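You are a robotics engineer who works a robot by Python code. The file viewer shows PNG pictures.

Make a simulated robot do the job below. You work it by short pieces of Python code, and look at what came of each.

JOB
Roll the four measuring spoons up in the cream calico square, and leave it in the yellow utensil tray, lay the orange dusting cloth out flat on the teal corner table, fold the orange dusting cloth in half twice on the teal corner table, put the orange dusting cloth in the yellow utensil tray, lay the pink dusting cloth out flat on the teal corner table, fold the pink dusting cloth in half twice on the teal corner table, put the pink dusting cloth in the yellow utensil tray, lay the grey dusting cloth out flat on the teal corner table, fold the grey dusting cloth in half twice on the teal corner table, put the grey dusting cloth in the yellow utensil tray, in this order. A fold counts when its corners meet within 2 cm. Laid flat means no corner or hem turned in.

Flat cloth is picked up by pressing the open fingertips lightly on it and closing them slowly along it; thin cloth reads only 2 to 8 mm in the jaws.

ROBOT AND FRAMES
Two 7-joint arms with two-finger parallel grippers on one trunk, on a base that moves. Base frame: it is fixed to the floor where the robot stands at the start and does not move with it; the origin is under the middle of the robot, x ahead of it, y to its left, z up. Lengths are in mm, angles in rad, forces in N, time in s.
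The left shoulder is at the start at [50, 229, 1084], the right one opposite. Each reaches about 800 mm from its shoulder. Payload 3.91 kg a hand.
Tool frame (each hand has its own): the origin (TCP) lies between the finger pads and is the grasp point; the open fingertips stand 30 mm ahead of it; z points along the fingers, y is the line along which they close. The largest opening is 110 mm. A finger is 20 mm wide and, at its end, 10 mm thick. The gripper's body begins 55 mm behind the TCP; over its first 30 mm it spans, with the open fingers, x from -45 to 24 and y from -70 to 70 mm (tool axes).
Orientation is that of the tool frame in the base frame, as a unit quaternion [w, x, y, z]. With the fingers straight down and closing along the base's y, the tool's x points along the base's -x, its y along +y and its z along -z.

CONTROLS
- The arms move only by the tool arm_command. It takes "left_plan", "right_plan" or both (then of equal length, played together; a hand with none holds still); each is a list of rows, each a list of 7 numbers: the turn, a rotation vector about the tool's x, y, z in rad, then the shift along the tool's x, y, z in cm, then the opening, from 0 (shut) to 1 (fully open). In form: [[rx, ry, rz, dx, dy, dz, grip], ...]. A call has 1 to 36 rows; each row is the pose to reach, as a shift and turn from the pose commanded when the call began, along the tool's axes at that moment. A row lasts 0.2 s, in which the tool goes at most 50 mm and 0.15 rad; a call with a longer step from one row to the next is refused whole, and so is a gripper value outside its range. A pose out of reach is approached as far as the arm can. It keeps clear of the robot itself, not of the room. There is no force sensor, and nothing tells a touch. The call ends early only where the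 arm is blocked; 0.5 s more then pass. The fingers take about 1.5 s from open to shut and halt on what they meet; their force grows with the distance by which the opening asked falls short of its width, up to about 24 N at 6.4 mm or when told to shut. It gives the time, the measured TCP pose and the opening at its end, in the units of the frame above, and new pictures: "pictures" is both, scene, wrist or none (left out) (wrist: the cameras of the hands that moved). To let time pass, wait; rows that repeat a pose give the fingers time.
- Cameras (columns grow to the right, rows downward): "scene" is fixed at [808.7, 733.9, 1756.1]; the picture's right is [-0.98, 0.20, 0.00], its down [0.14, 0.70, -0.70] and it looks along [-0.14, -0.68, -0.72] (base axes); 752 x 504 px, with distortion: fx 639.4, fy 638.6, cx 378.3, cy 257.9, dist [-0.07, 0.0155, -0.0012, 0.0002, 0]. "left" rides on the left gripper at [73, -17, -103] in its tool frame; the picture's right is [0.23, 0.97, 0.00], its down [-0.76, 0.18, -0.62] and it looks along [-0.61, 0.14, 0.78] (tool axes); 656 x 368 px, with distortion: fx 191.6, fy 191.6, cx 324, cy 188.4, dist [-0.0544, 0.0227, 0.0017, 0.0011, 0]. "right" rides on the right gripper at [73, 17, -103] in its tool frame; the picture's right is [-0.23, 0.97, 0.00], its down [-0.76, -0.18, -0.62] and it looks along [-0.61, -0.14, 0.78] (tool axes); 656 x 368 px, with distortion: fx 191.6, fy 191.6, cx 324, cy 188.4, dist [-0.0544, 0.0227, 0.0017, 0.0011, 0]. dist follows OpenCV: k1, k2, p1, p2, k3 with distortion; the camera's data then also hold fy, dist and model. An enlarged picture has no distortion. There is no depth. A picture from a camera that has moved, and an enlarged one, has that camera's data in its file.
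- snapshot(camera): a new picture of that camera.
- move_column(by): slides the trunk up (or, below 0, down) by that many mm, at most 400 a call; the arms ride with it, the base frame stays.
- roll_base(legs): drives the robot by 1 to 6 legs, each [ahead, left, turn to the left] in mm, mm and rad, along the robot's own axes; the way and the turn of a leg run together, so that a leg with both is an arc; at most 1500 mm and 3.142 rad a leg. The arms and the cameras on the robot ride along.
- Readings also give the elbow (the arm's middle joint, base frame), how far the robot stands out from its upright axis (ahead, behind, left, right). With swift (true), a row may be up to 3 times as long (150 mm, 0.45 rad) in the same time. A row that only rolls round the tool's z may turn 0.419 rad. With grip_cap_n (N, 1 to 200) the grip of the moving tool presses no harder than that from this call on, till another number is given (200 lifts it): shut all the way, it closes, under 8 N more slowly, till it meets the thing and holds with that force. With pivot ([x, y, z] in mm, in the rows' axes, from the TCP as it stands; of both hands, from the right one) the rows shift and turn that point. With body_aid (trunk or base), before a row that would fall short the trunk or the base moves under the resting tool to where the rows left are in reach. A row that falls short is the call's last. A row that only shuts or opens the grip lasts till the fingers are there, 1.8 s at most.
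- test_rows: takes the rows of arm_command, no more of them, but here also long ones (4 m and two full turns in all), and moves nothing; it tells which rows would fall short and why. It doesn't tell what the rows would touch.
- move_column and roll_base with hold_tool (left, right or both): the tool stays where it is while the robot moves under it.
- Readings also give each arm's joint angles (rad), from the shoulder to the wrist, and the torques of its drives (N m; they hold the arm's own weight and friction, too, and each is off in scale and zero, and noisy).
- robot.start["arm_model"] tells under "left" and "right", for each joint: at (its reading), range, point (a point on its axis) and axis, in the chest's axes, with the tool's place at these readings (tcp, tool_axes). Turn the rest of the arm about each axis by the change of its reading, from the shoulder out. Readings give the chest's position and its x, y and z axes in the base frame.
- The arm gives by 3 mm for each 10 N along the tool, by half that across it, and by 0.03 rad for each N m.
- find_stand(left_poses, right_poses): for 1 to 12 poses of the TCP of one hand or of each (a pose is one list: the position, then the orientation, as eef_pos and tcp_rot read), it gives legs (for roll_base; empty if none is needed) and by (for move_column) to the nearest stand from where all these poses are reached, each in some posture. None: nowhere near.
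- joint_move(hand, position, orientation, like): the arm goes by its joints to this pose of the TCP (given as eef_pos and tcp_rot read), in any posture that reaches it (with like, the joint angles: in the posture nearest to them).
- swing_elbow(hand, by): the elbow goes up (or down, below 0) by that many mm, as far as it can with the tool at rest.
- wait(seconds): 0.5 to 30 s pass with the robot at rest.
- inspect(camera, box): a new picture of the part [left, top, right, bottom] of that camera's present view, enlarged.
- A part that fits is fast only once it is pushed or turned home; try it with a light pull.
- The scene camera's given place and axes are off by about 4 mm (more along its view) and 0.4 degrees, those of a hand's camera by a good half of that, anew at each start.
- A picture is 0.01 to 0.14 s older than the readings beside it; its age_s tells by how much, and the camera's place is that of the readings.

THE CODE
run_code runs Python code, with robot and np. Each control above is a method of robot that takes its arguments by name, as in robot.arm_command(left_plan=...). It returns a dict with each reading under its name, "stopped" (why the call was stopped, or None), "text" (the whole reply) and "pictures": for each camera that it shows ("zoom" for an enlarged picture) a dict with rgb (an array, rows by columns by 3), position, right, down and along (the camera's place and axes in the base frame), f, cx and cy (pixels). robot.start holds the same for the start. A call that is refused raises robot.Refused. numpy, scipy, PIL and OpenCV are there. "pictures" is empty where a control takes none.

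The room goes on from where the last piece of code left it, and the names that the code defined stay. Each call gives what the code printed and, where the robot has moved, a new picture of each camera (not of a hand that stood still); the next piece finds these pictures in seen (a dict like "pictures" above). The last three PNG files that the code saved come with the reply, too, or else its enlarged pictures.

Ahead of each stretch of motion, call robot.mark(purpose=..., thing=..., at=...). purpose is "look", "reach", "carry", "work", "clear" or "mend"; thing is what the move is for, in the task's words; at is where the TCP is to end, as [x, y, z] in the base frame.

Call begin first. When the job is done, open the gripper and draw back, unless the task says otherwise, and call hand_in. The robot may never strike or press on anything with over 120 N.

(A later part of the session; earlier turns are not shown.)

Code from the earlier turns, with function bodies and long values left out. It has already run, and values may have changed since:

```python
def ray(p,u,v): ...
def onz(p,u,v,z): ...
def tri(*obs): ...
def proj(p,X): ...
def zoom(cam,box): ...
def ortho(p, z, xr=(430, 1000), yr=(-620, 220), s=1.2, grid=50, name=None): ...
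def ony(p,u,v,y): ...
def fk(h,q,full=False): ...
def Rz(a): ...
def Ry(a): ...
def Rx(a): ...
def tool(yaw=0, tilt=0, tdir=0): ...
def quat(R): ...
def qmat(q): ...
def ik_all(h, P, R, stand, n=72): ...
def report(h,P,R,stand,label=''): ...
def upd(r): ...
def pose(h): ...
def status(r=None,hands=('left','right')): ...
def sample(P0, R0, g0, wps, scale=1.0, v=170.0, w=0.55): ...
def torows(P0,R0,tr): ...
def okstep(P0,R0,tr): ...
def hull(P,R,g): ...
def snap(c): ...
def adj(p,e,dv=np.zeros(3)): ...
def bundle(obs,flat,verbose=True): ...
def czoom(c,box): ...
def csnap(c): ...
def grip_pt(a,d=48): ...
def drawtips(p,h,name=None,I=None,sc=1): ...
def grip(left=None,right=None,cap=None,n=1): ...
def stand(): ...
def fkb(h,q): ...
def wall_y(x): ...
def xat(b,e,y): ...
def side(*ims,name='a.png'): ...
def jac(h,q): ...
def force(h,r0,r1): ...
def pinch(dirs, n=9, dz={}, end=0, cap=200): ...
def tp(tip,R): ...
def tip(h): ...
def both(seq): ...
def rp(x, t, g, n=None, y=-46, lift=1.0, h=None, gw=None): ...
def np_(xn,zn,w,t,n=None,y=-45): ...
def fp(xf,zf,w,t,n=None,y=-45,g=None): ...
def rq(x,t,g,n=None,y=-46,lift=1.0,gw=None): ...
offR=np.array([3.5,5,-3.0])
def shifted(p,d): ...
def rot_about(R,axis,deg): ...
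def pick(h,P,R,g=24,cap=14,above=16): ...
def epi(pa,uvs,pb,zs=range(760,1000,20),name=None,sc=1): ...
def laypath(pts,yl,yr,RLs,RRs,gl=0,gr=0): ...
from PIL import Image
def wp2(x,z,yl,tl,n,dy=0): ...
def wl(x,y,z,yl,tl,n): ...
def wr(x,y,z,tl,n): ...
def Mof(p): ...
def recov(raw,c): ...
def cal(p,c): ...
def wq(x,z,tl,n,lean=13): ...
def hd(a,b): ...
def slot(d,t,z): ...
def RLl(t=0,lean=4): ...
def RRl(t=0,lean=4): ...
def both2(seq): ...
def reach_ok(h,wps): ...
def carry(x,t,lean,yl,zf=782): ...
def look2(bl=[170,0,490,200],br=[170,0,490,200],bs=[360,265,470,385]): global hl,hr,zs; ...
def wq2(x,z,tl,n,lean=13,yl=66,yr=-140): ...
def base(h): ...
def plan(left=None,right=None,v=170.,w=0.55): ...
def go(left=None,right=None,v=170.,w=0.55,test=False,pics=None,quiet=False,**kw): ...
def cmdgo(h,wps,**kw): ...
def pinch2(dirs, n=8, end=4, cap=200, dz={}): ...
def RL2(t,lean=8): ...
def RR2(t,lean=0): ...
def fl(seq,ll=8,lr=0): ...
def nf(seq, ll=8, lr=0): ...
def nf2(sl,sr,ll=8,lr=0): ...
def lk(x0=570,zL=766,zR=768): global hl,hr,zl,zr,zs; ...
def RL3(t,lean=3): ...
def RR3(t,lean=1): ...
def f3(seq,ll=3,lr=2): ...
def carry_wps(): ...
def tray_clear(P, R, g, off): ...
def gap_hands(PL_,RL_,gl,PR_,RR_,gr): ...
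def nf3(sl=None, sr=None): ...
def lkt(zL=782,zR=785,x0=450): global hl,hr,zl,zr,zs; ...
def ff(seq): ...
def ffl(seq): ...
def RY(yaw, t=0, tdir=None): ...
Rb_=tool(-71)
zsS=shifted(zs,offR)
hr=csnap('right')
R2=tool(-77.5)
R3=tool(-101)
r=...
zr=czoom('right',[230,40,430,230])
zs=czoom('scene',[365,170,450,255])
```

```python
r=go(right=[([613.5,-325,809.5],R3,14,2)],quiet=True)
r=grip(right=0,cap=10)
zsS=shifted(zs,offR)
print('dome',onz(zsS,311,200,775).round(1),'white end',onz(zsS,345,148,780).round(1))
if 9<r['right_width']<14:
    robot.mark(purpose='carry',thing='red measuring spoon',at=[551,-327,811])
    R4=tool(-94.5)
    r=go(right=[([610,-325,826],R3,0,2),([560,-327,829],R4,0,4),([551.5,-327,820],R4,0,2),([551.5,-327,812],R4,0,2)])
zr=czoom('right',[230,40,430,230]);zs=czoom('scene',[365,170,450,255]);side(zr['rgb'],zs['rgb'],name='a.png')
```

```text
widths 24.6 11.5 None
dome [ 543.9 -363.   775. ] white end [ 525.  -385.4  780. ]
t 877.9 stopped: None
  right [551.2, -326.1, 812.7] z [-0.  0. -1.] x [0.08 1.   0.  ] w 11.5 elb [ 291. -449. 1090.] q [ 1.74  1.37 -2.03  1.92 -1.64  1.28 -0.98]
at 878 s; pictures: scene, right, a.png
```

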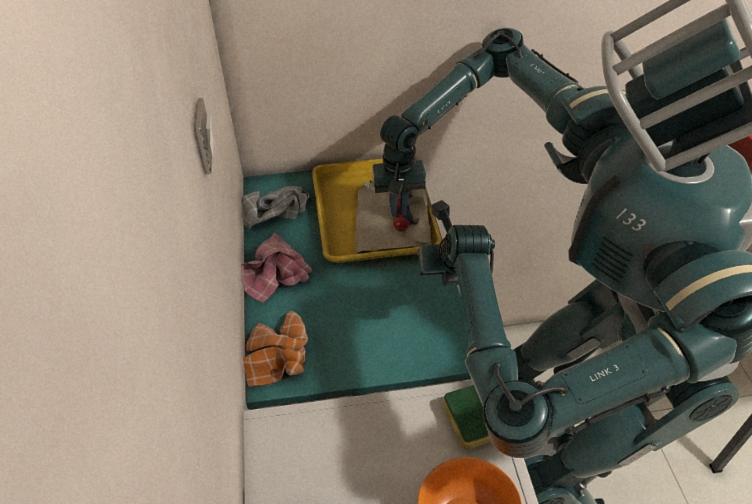

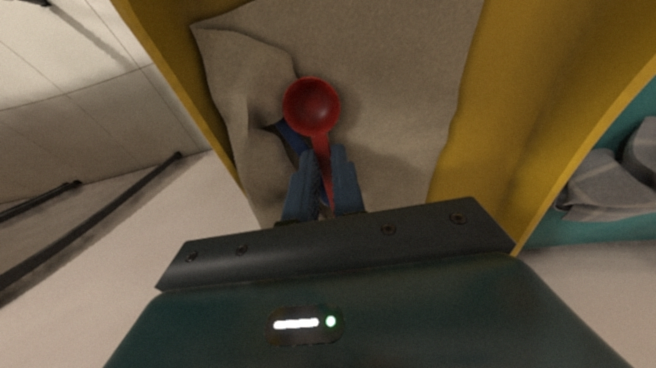

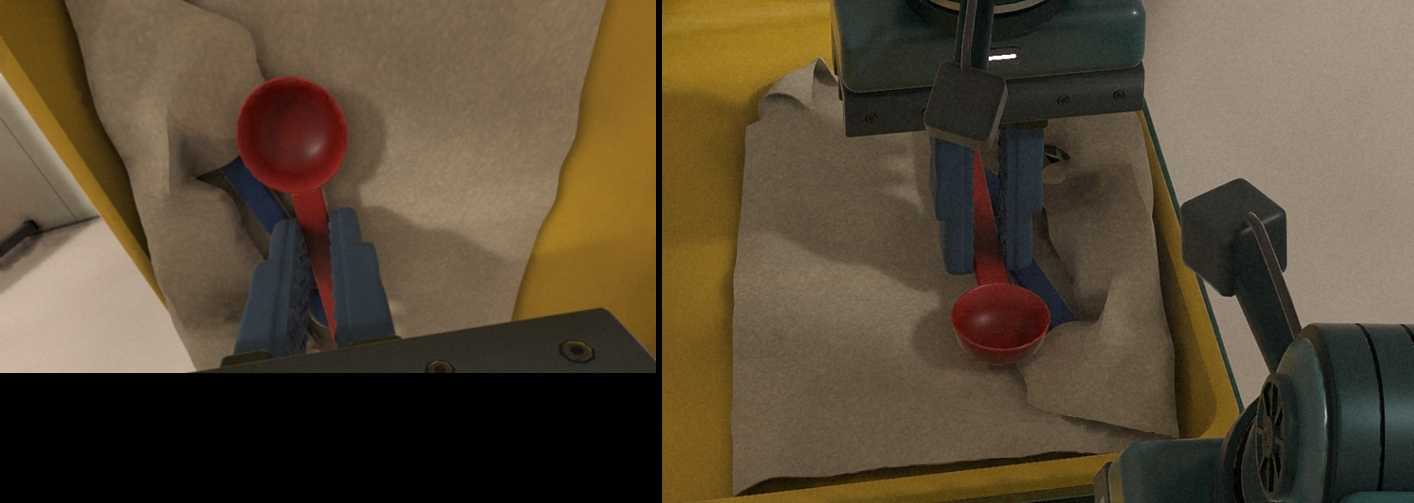

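```python
robot.mark(purpose='reach',thing='cream calico square',at=[535,-280,850])
r=go(right=[([551.5,-327,810.3],R4,0,1),([551.5,-327,810.3],R4,20,3),([550,-324,836],R4,22,2),([535,-285,852],RRl(-5,5),24,3)],grip_cap_n=200)
zr=czoom('right',[230,40,430,230]);zs=czoom('scene',[385,170,450,255]);side(zr['rgb'],zs['rgb'],name='a.png')
zl=czoom('left',[290,0,410,70]);Image.fromarray(zl['rgb']).save('b.png')
```

```text
t 880.7 stopped: None
  right [534.5, -284.4, 852.7] z [-0.08  0.09 -0.99] x [0.07 0.99 0.09] w 23.7 elb [ 294. -448. 1099.] q [ 1.86  1.36 -2.04  2.   -1.47  1.4  -0.95]
at 881 s; pictures: scene, right, a.png, b.png
```

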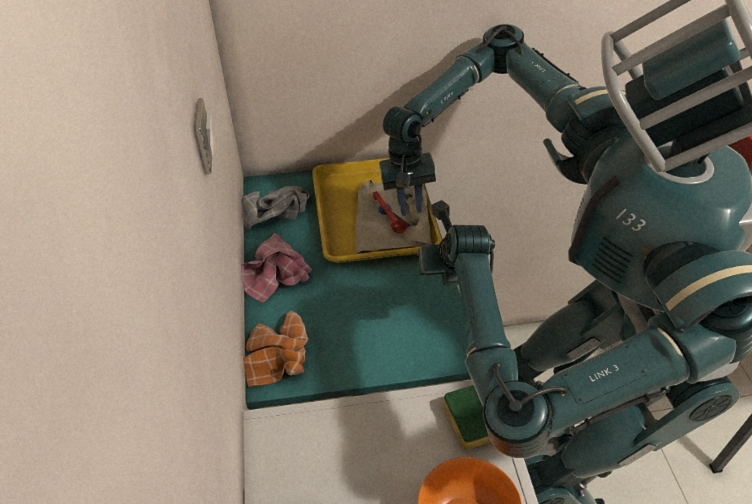

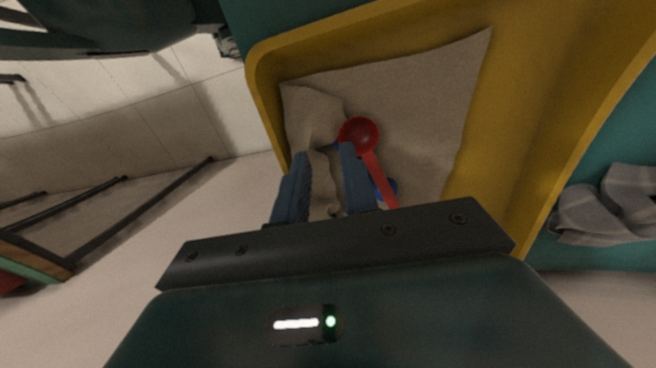

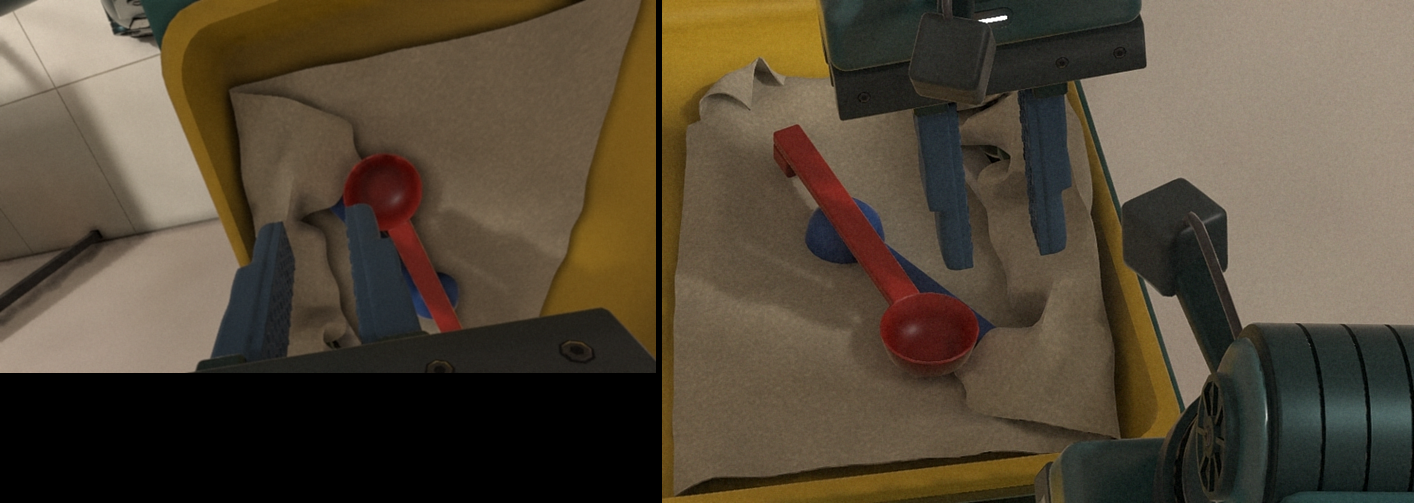

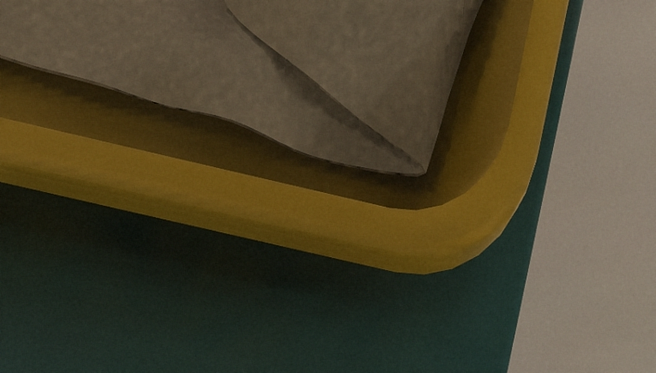

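```python
zsS=shifted(zs,offR)
print('red bowl',tri((zr,383,190),(zsS,268,325)))
print('dome',tri((zr,432,294),(zsS,182,232)))
for z in (783,786,790): print(z,'end',onz(zsS,126,130,z).round(1))
print('foot bottom',onz(zsS,122,176,769).round(1))
a=czoom('scene',[385,180,425,240]);Image.fromarray(a['rgb']).save('b.png')
ortho(zsS,780,(470,660),(-470,-210),3.4,grid=10,name='z.png')
```

```text
red bowl (array([ 557.61008341, -280.87603742,  784.79905176]), [1.1, 1.1])
dome (array([ 574.11399908, -357.74608708,  768.86643269]), [1.0, 1.0])
783 end [ 586.  -405.9  783. ]
786 end [ 586.7 -402.4  786. ]
790 end [ 587.6 -397.7  790. ]
foot bottom [ 590.  -394.7  769. ]
at 881 s; pictures: b.png, z.png
```

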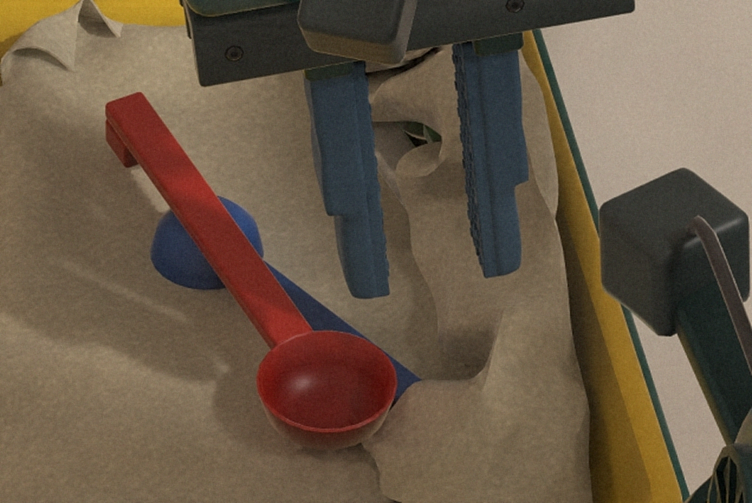

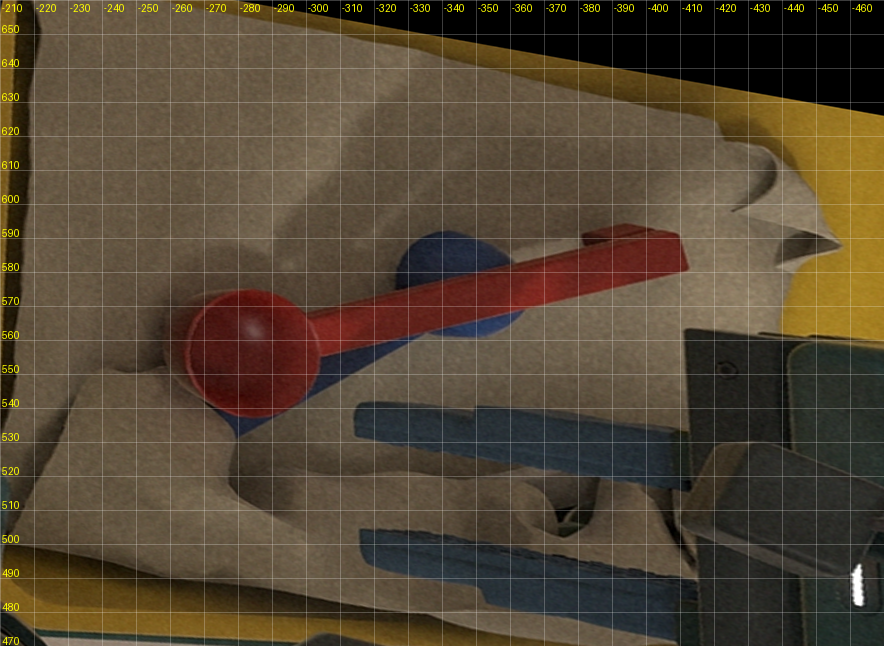

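```python
robot.mark(purpose='mend',thing='blue and red measuring spoons',at=[571,-368,804])
Rn=tool(-86)
Wp=[([595,-345,846],tool(-88),14,4),([616,-364,826],Rn,12,2),([615,-365,804],Rn,12,3),([595,-366,804],tool(-89),12,3),([571,-368,804],tool(-94),12,5)]
r=go(right=Wp)
zr=czoom('right',[200,40,430,230]);zs=czoom('scene',[385,170,450,255]);side(zr['rgb'],zs['rgb'],name='a.png')
```

```text
t 884.7 stopped: None
  right [571.0, -367.2, 804.0] z [ 0.  0. -1.] x [0.07 1.   0.  ] w 11.7 elb [ 298. -448. 1091.] q [ 1.76  1.35 -2.08  1.76 -1.59  1.24 -1.15]
at 885 s; pictures: scene, right, a.png
```

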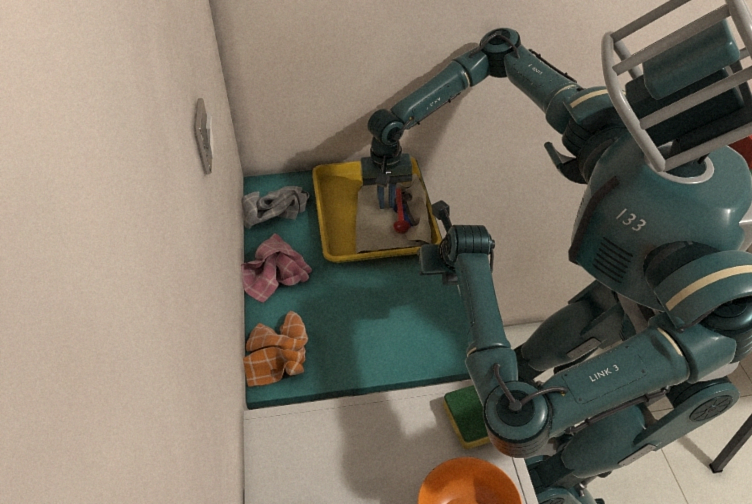

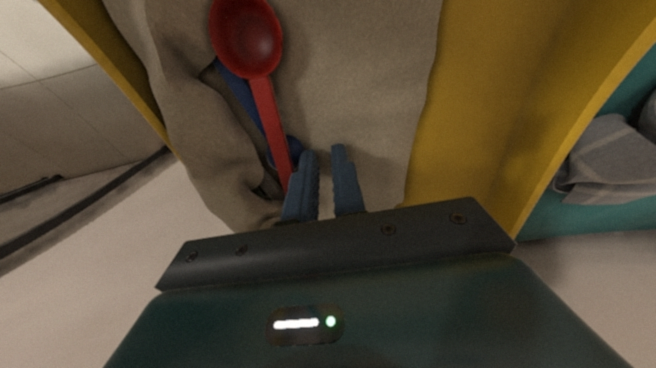

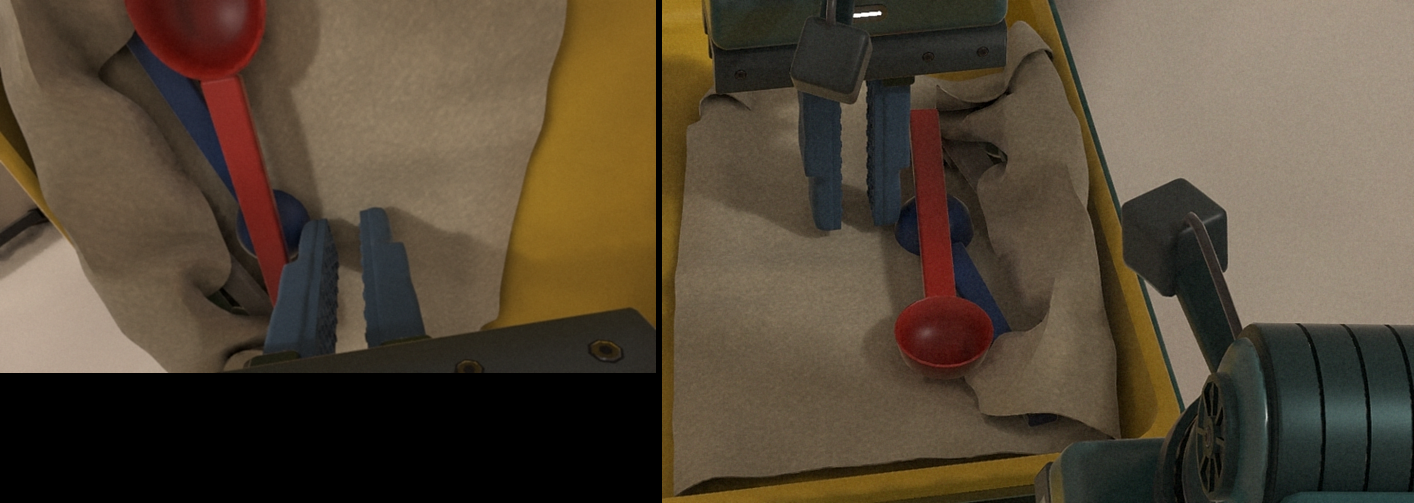

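```python
zsS=shifted(zs,offR)
hr=csnap('right')
side(ortho(zsS,782,(460,600),(-470,-210),3.4,grid=10),name='z.png')
ortho(hr,782,(460,600),(-470,-210),3.4,grid=10,name='a.png')
a=czoom('scene',[398,175,443,250]);zl=czoom('left',[290,0,410,70]);side(a['rgb'],zl['rgb'],name='b.png')
print(onz(zsS,381,424,769))
```

```text
[ 523.31868202 -235.28147938  769.        ]
at 885 s; pictures: z.png, a.png, b.png
```

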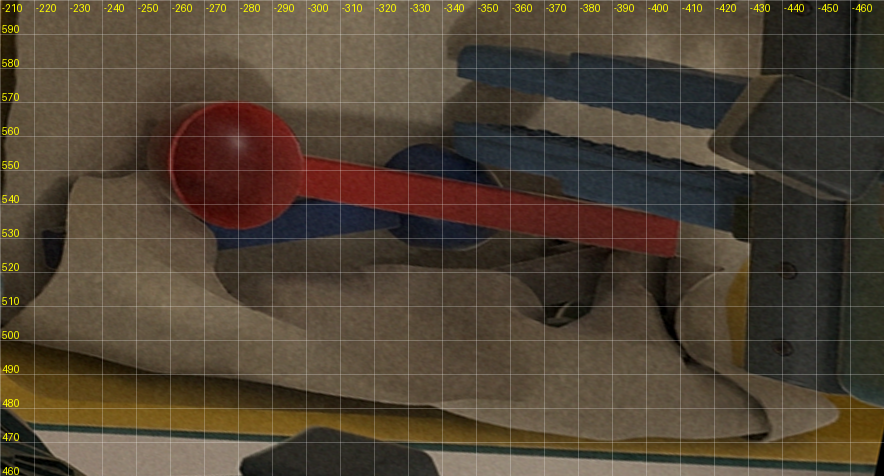

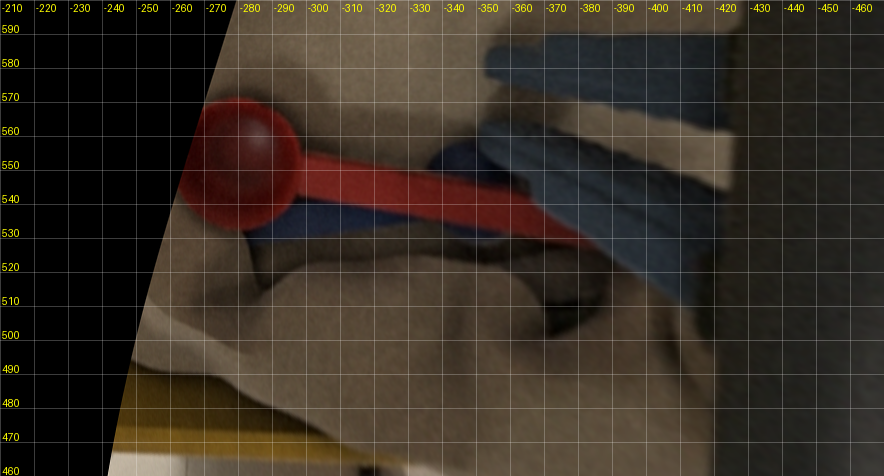

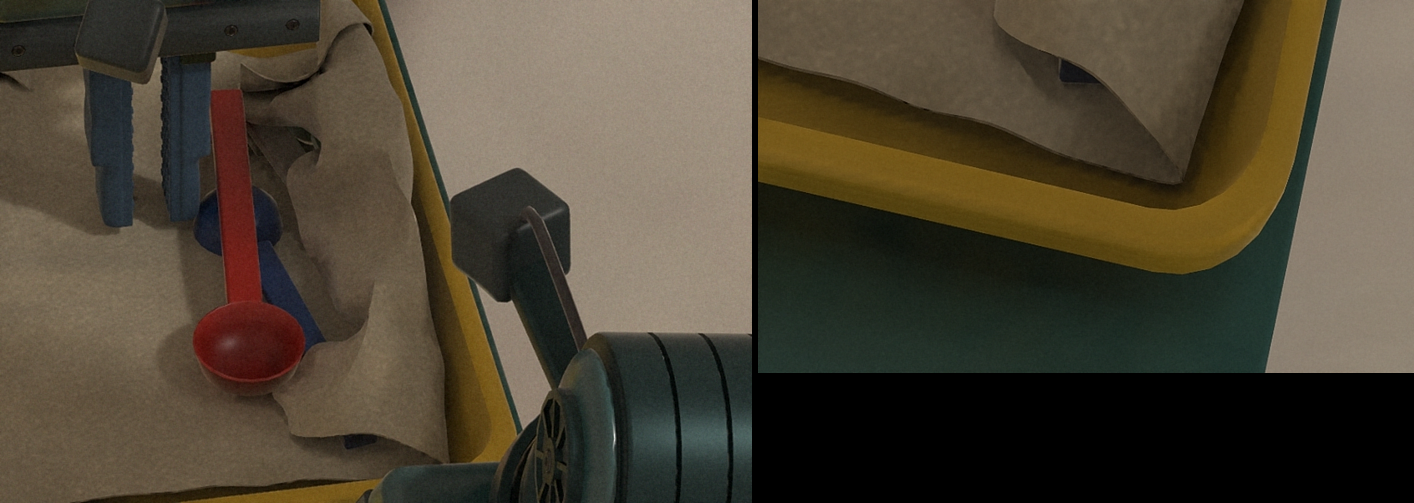

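```python
robot.mark(purpose='reach',thing='cream calico square',at=[525,-292,858])
Rf=tool(-183)
Wp=[([577,-368,812],tool(-94),12,1),([572,-355,845],tool(-110),20,3),([525,-292,858],Rf,24,8)]
print([gap_hands(*pose('left'),24,w[0],w[1],0)[0] for w in Wp])
if go(right=Wp,test=True): r=go(right=Wp)
zr=czoom('right',[200,80,460,250]);zs=czoom('scene',[392,172,448,252]);side(zr['rgb'],zs['rgb'],name='a.png')
```

```text
[198.6, 188.2, 150.8]
right rows 19 min tip z 777 body z 862 max x 651 y -421..-220
every row is in reach
t 889.2 stopped: None
  right [524.7, -291.6, 858.0] z [ 0. -0. -1.] x [ 1.   -0.06  0.  ] w 23.7 elb [ 274. -452. 1094.] q [ 1.86  1.43 -2.01  2.12 -1.62  1.42  0.7 ]
at 889 s; pictures: scene, right, a.png
```

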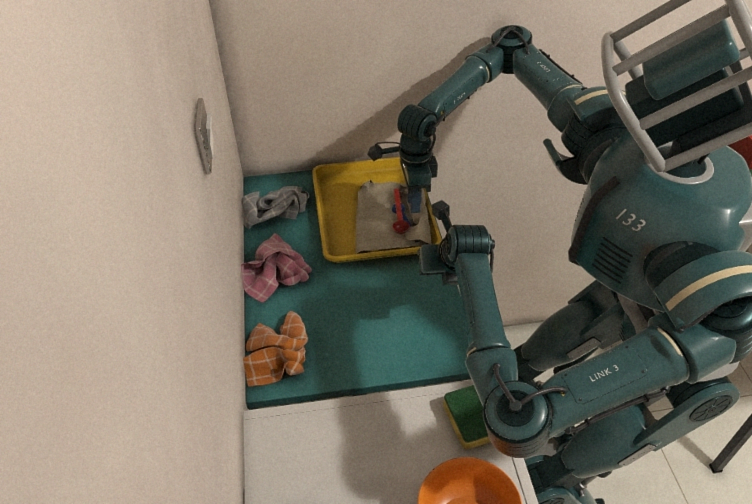

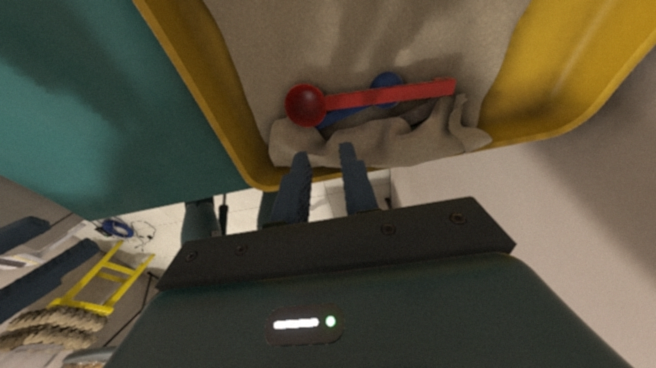

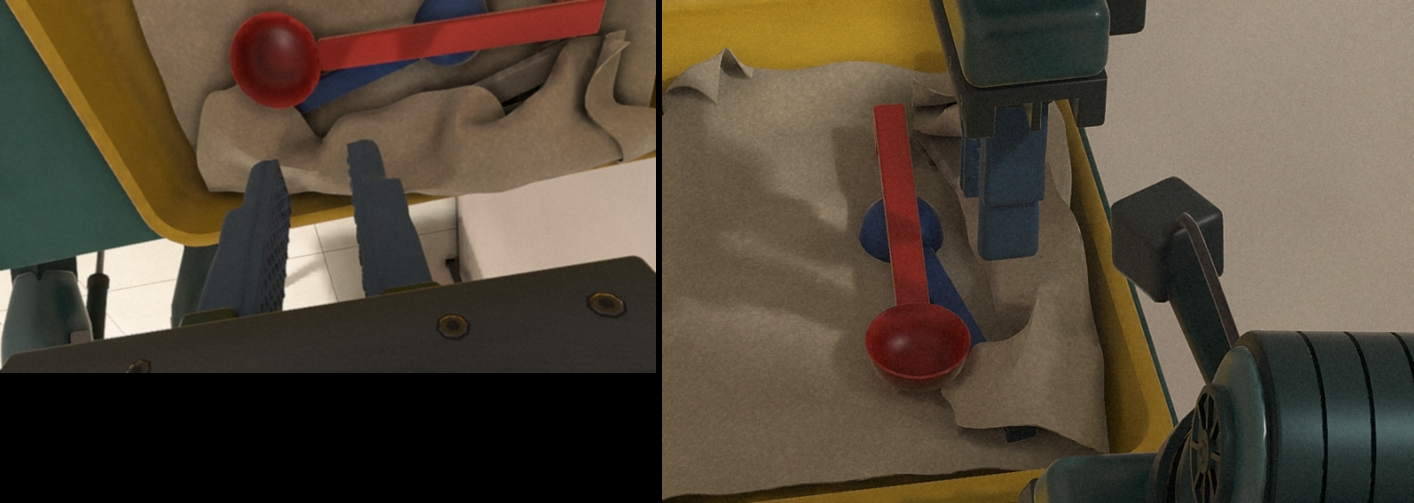

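```python
z1=czoom('right',[265,90,385,180]);z2=czoom('right',[375,70,495,170]);side(z1['rgb'],z2['rgb'],name='a.png')
hr=csnap('right');ortho(hr,782,(460,600),(-470,-210),3.4,grid=10,name='b.png')
```

```text
at 889 s; pictures: a.png, b.png
```

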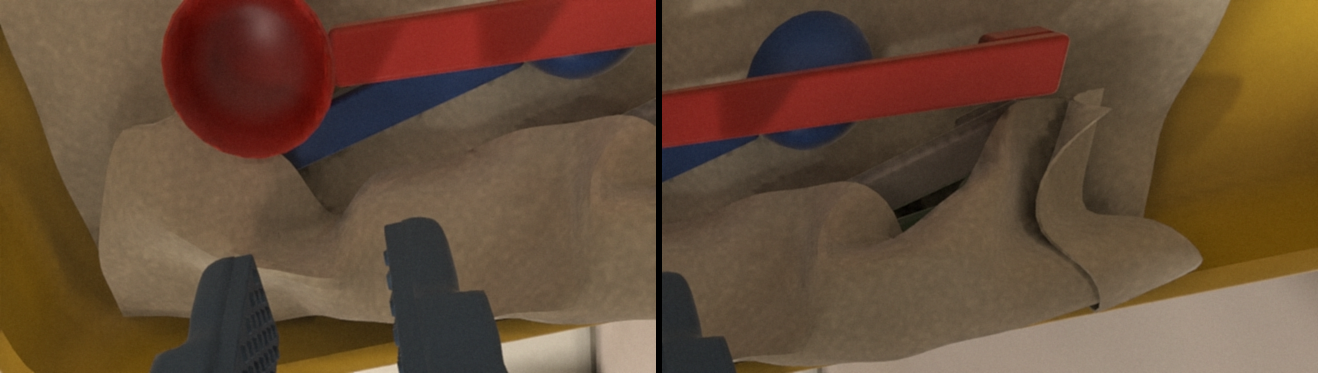

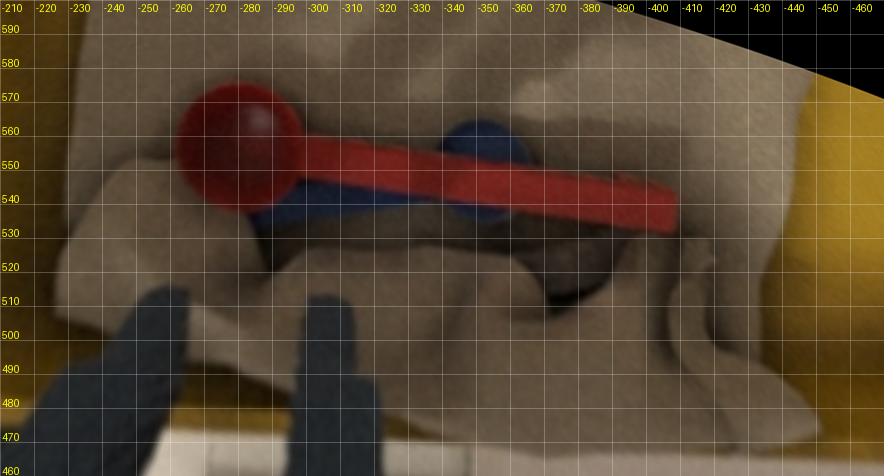

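```python
zsS=shifted(zs,offR);aS=shifted(a,offR)
print('bowl',tri((zr,275,59),(zsS,255,342)))
print('red end',tri((z2,402,63),(zsS,227,105)))
print('lobe corner',tri((z2,190,184),(aS,292,160)))
print('notch apex',tri((z2,238,237),(aS,319,150)))
print('lobe left',tri((z2,160,188),(aS,287,185)))
print('left corner',tri((z1,120,131),(zsS,297,425)))
print('left base',tri((z1,123,316),(zsS,447,452)))
print('ridge',tri((z1,330,280),(zsS,380,285)))
ortho(zsS,782,(460,600),(-470,-210),3.4,grid=10,name='z.png')
```

```text
bowl (array([ 555.19646766, -280.46963945,  779.29656865]), [2.2, 2.2])
red end (array([ 535.02043129, -410.81810414,  779.59595341]), [1.4, 1.4])
lobe corner (array([ 520.50352621, -360.34263292,  785.7657709 ]), [3.5, 3.5])
notch apex (array([ 504.04464195, -372.79056936,  779.89658596]), [0.6, 0.6])
lobe left (array([ 522.08182349, -353.44669385,  781.77395305]), [1.5, 1.5])
left corner (array([ 548.0117205 , -243.85826051,  771.40520015]), [1.9, 1.9])
left base (array([ 499.07427611, -220.86119073,  770.07850157]), [1.6, 1.6])
ridge (array([ 507.1096452 , -285.406028  ,  793.64402919]), [0.7, 0.7])
at 889 s; pictures: z.png
```

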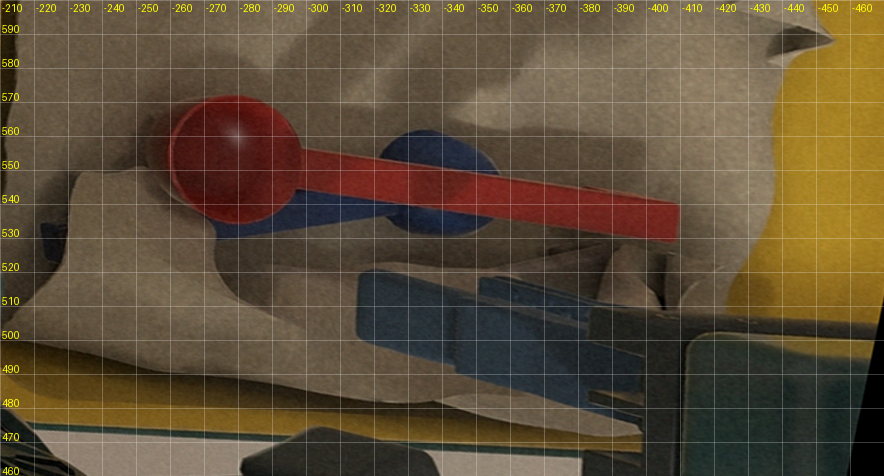

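```python
Rg=tool(-183,8,87);print(np.round(Rg,2))
cg=np.array([521.5,-362,784.8])
Wp=[(tp(cg+[2,12,36],Rg),Rg,28,4),(tp(cg+[0,-1,14],Rg),Rg,28,2),(tp(cg,Rg),Rg,28,3)]
robot.mark(purpose='reach',thing='cream calico square',at=list(np.round(Wp[-1][0])))
if go(right=Wp,test=True): r=go(right=Wp)
zr=czoom('right',[240,80,420,220]);zs=czoom('scene',[392,172,448,232]);side(zr['rgb'],zs['rgb'],name='a.png')
```

```text
[[ 1.   -0.05  0.01]
 [-0.05 -0.99  0.14]
 [ 0.   -0.14 -0.99]]
right rows 9 min tip z 781 body z 859 max x 619 y -456..-232
every row is in reach
t 891.6 stopped: None
  right [520.9, -365.4, 814.5] z [ 0.01  0.14 -0.99] x [ 1.   -0.05  0.  ] w 30.6 elb [ 236. -456. 1080.] q [ 1.76  1.56 -2.02  1.88 -1.52  1.27  0.31]
at 892 s; pictures: scene, right, a.png
```

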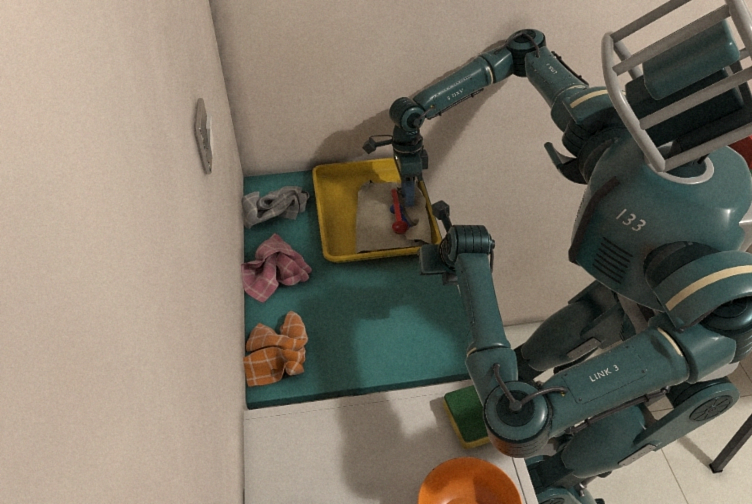

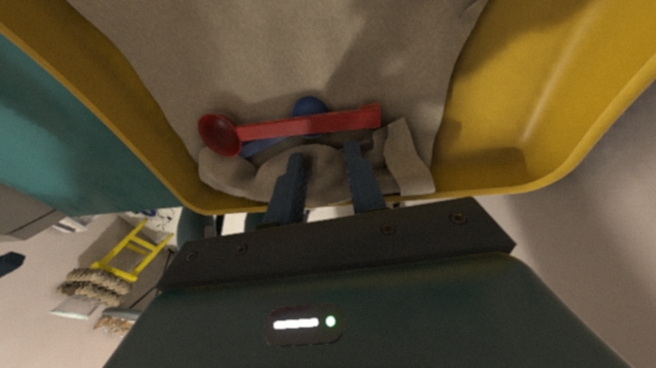

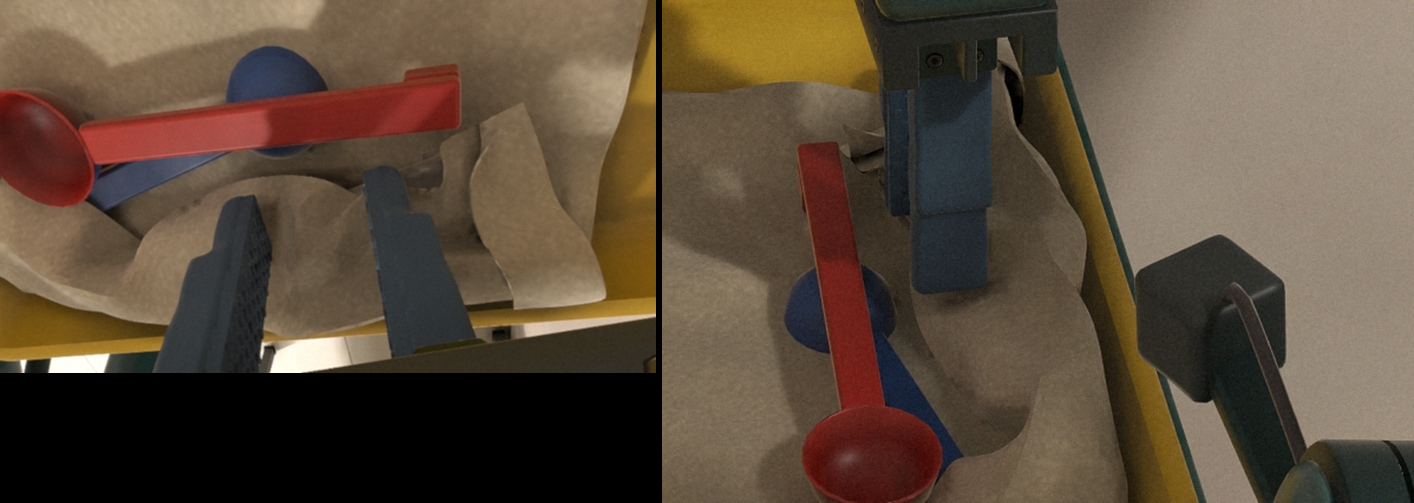

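```python
r=pinch2({'right':np.array([0,0.1,0])},n=6,end=5,cap=200,dz={'right':0.5})
r=grip(right=0,cap=5)
zr=czoom('right',[240,80,420,220]);zs=czoom('scene',[392,172,448,232]);side(zr['rgb'],zs['rgb'],name='a.png')
```

```text
t 898.3 stopped: None
  right [521.3, -363.5, 815.0] z [ 0.01  0.14 -0.99] x [ 1.   -0.05  0.  ] w 8.1 elb [ 237. -456. 1080.] q [ 1.76  1.55 -2.02  1.88 -1.52  1.27  0.32]
widths 24.6 8.1 None
at 899 s; pictures: scene, right, a.png
```

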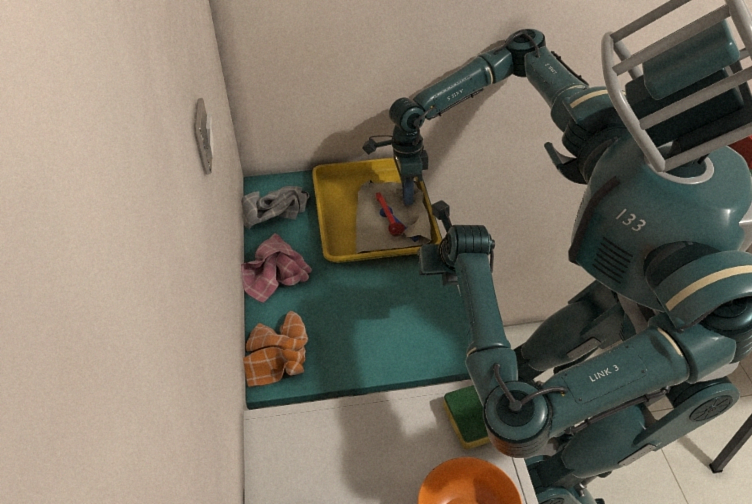

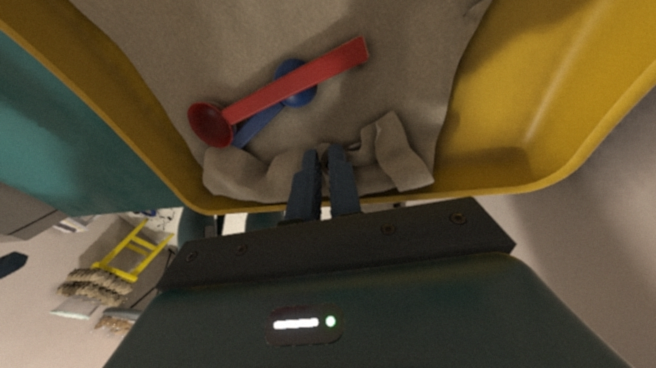

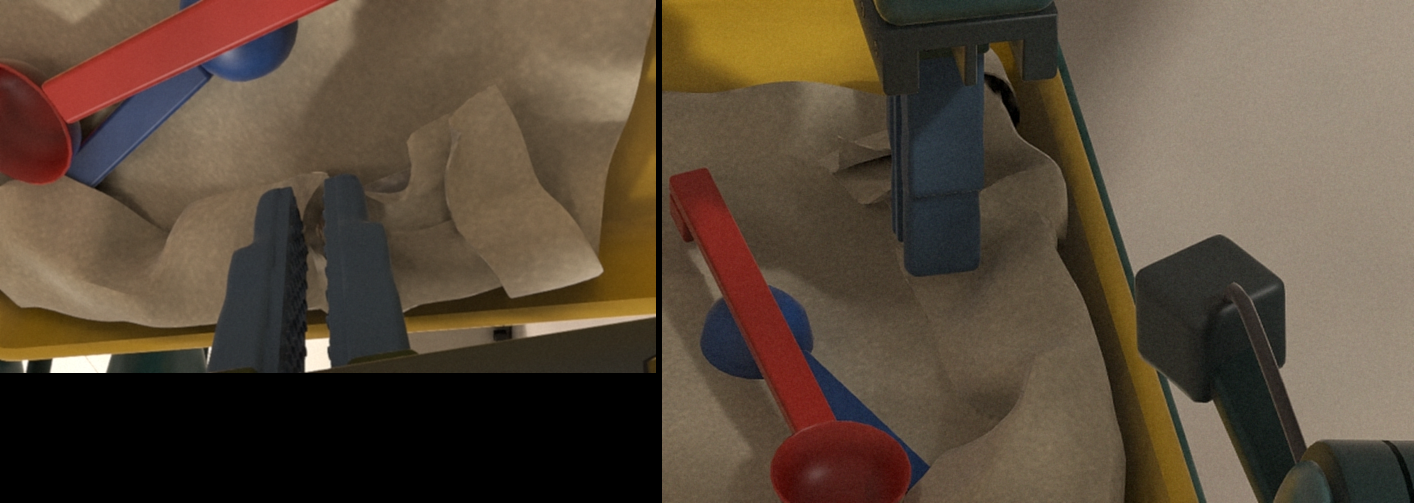

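```python
zr=czoom('right',[290,120,380,190]);zs=czoom('scene',[395,185,425,215]);side(zr['rgb'],zs['rgb'],name='a.png')
zs2=czoom('scene',[375,172,448,255]);Image.fromarray(zs2['rgb']).save('z.png')
```

```text
at 899 s; pictures: a.png, z.png
```

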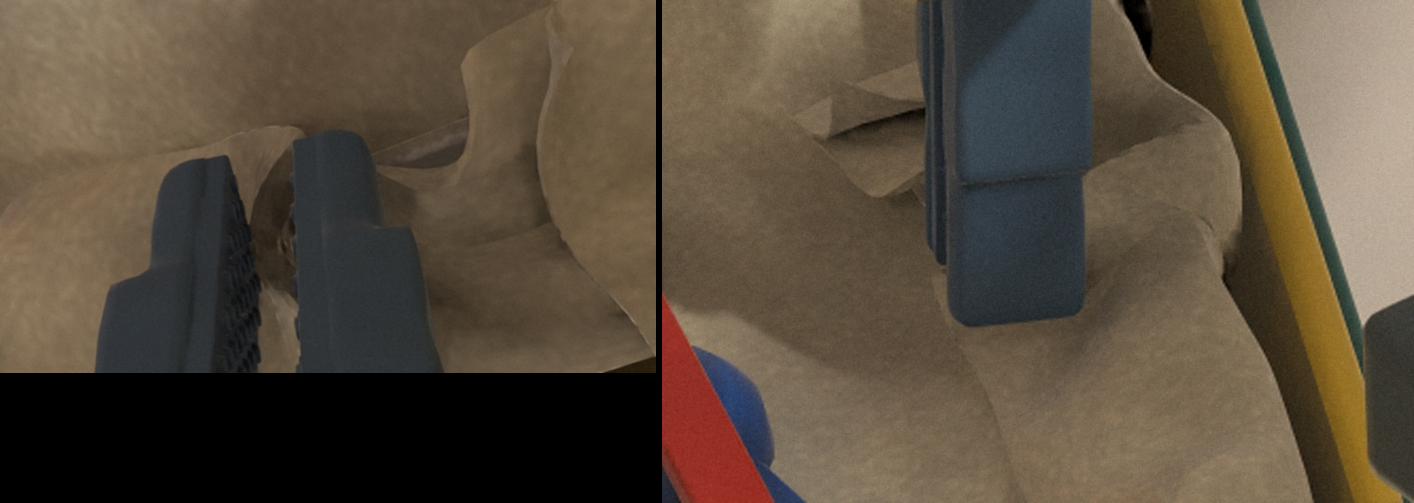

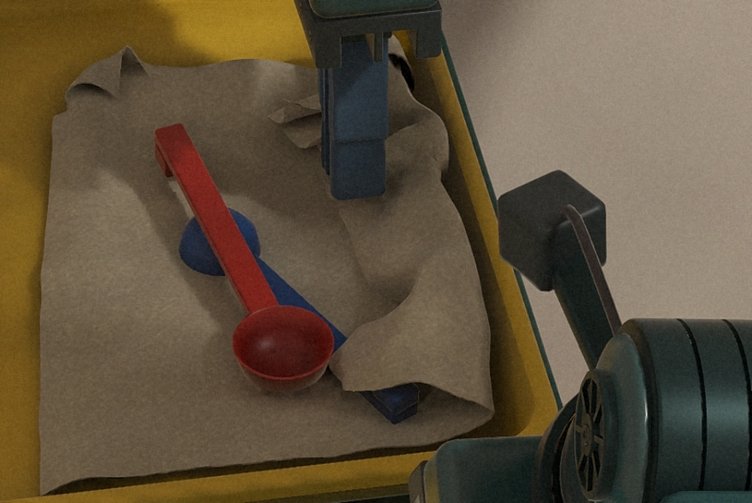

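```python
robot.mark(purpose='work',thing='cream calico square',at=[524,-358,842])
r=go(right=[(tp([521,-359,795],Rg),Rg,0,2),(tp([524,-354,812],Rg),Rg,0,3)])
zr=czoom('right',[190,60,460,230]);zs=czoom('scene',[375,172,448,255]);side(zr['rgb'],zs['rgb'],name='a.png')
```

```text
t 901.0 stopped: None
  right [523.7, -357.4, 842.3] z [ 0.01  0.14 -0.99] x [ 1.   -0.05  0.  ] w 2.5 elb [ 235. -456. 1081.] q [ 1.79  1.56 -1.96  1.92 -1.5   1.36  0.34]
at 901 s; pictures: scene, right, a.png
```

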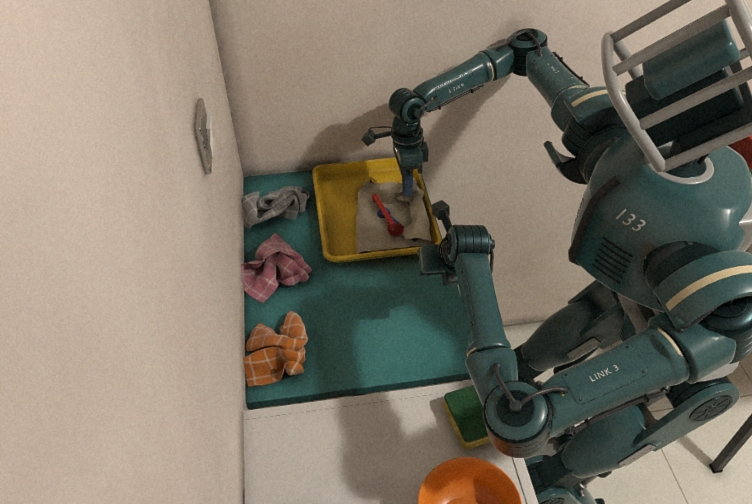

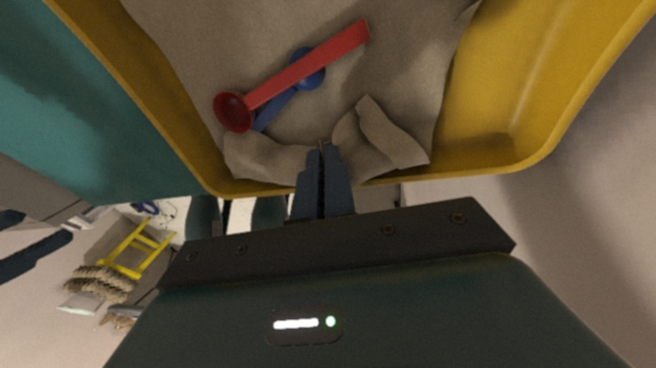

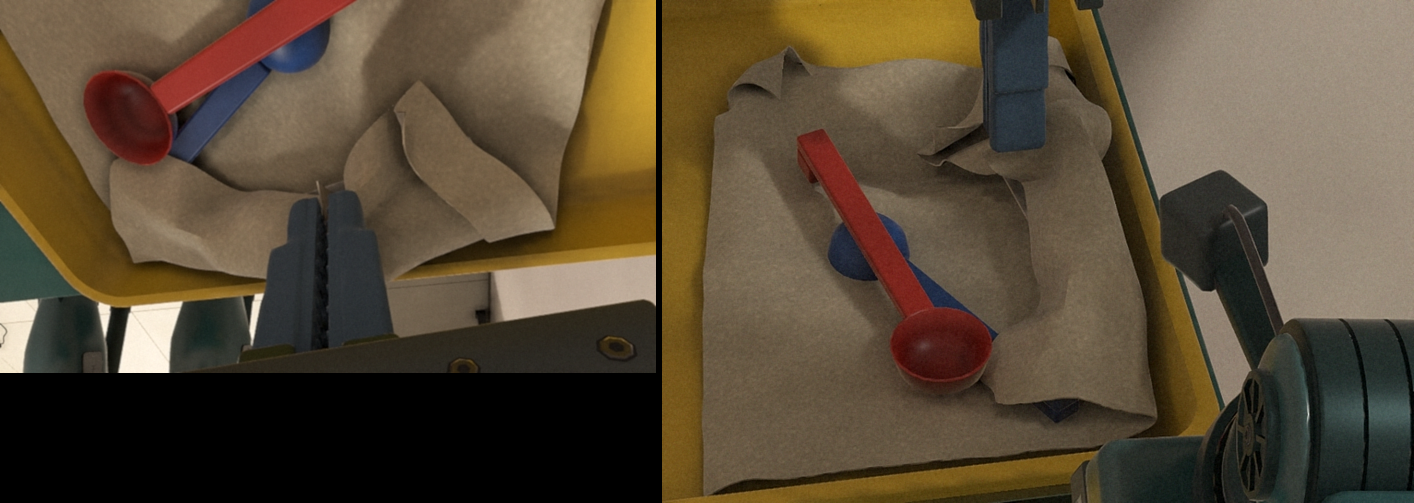

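```python
A=czoom('scene',[375,180,430,250]);a1=czoom('right',[205,5,385,140])
r=robot.wait(seconds=3)
B=czoom('scene',[375,180,430,250]);b1=czoom('right',[205,5,385,140])
side(A['rgb'],B['rgb'],name='a.png');side(a1['rgb'],b1['rgb'],name='b.png')
```

```text
at 904 s; pictures: scene, a.png, b.png
```

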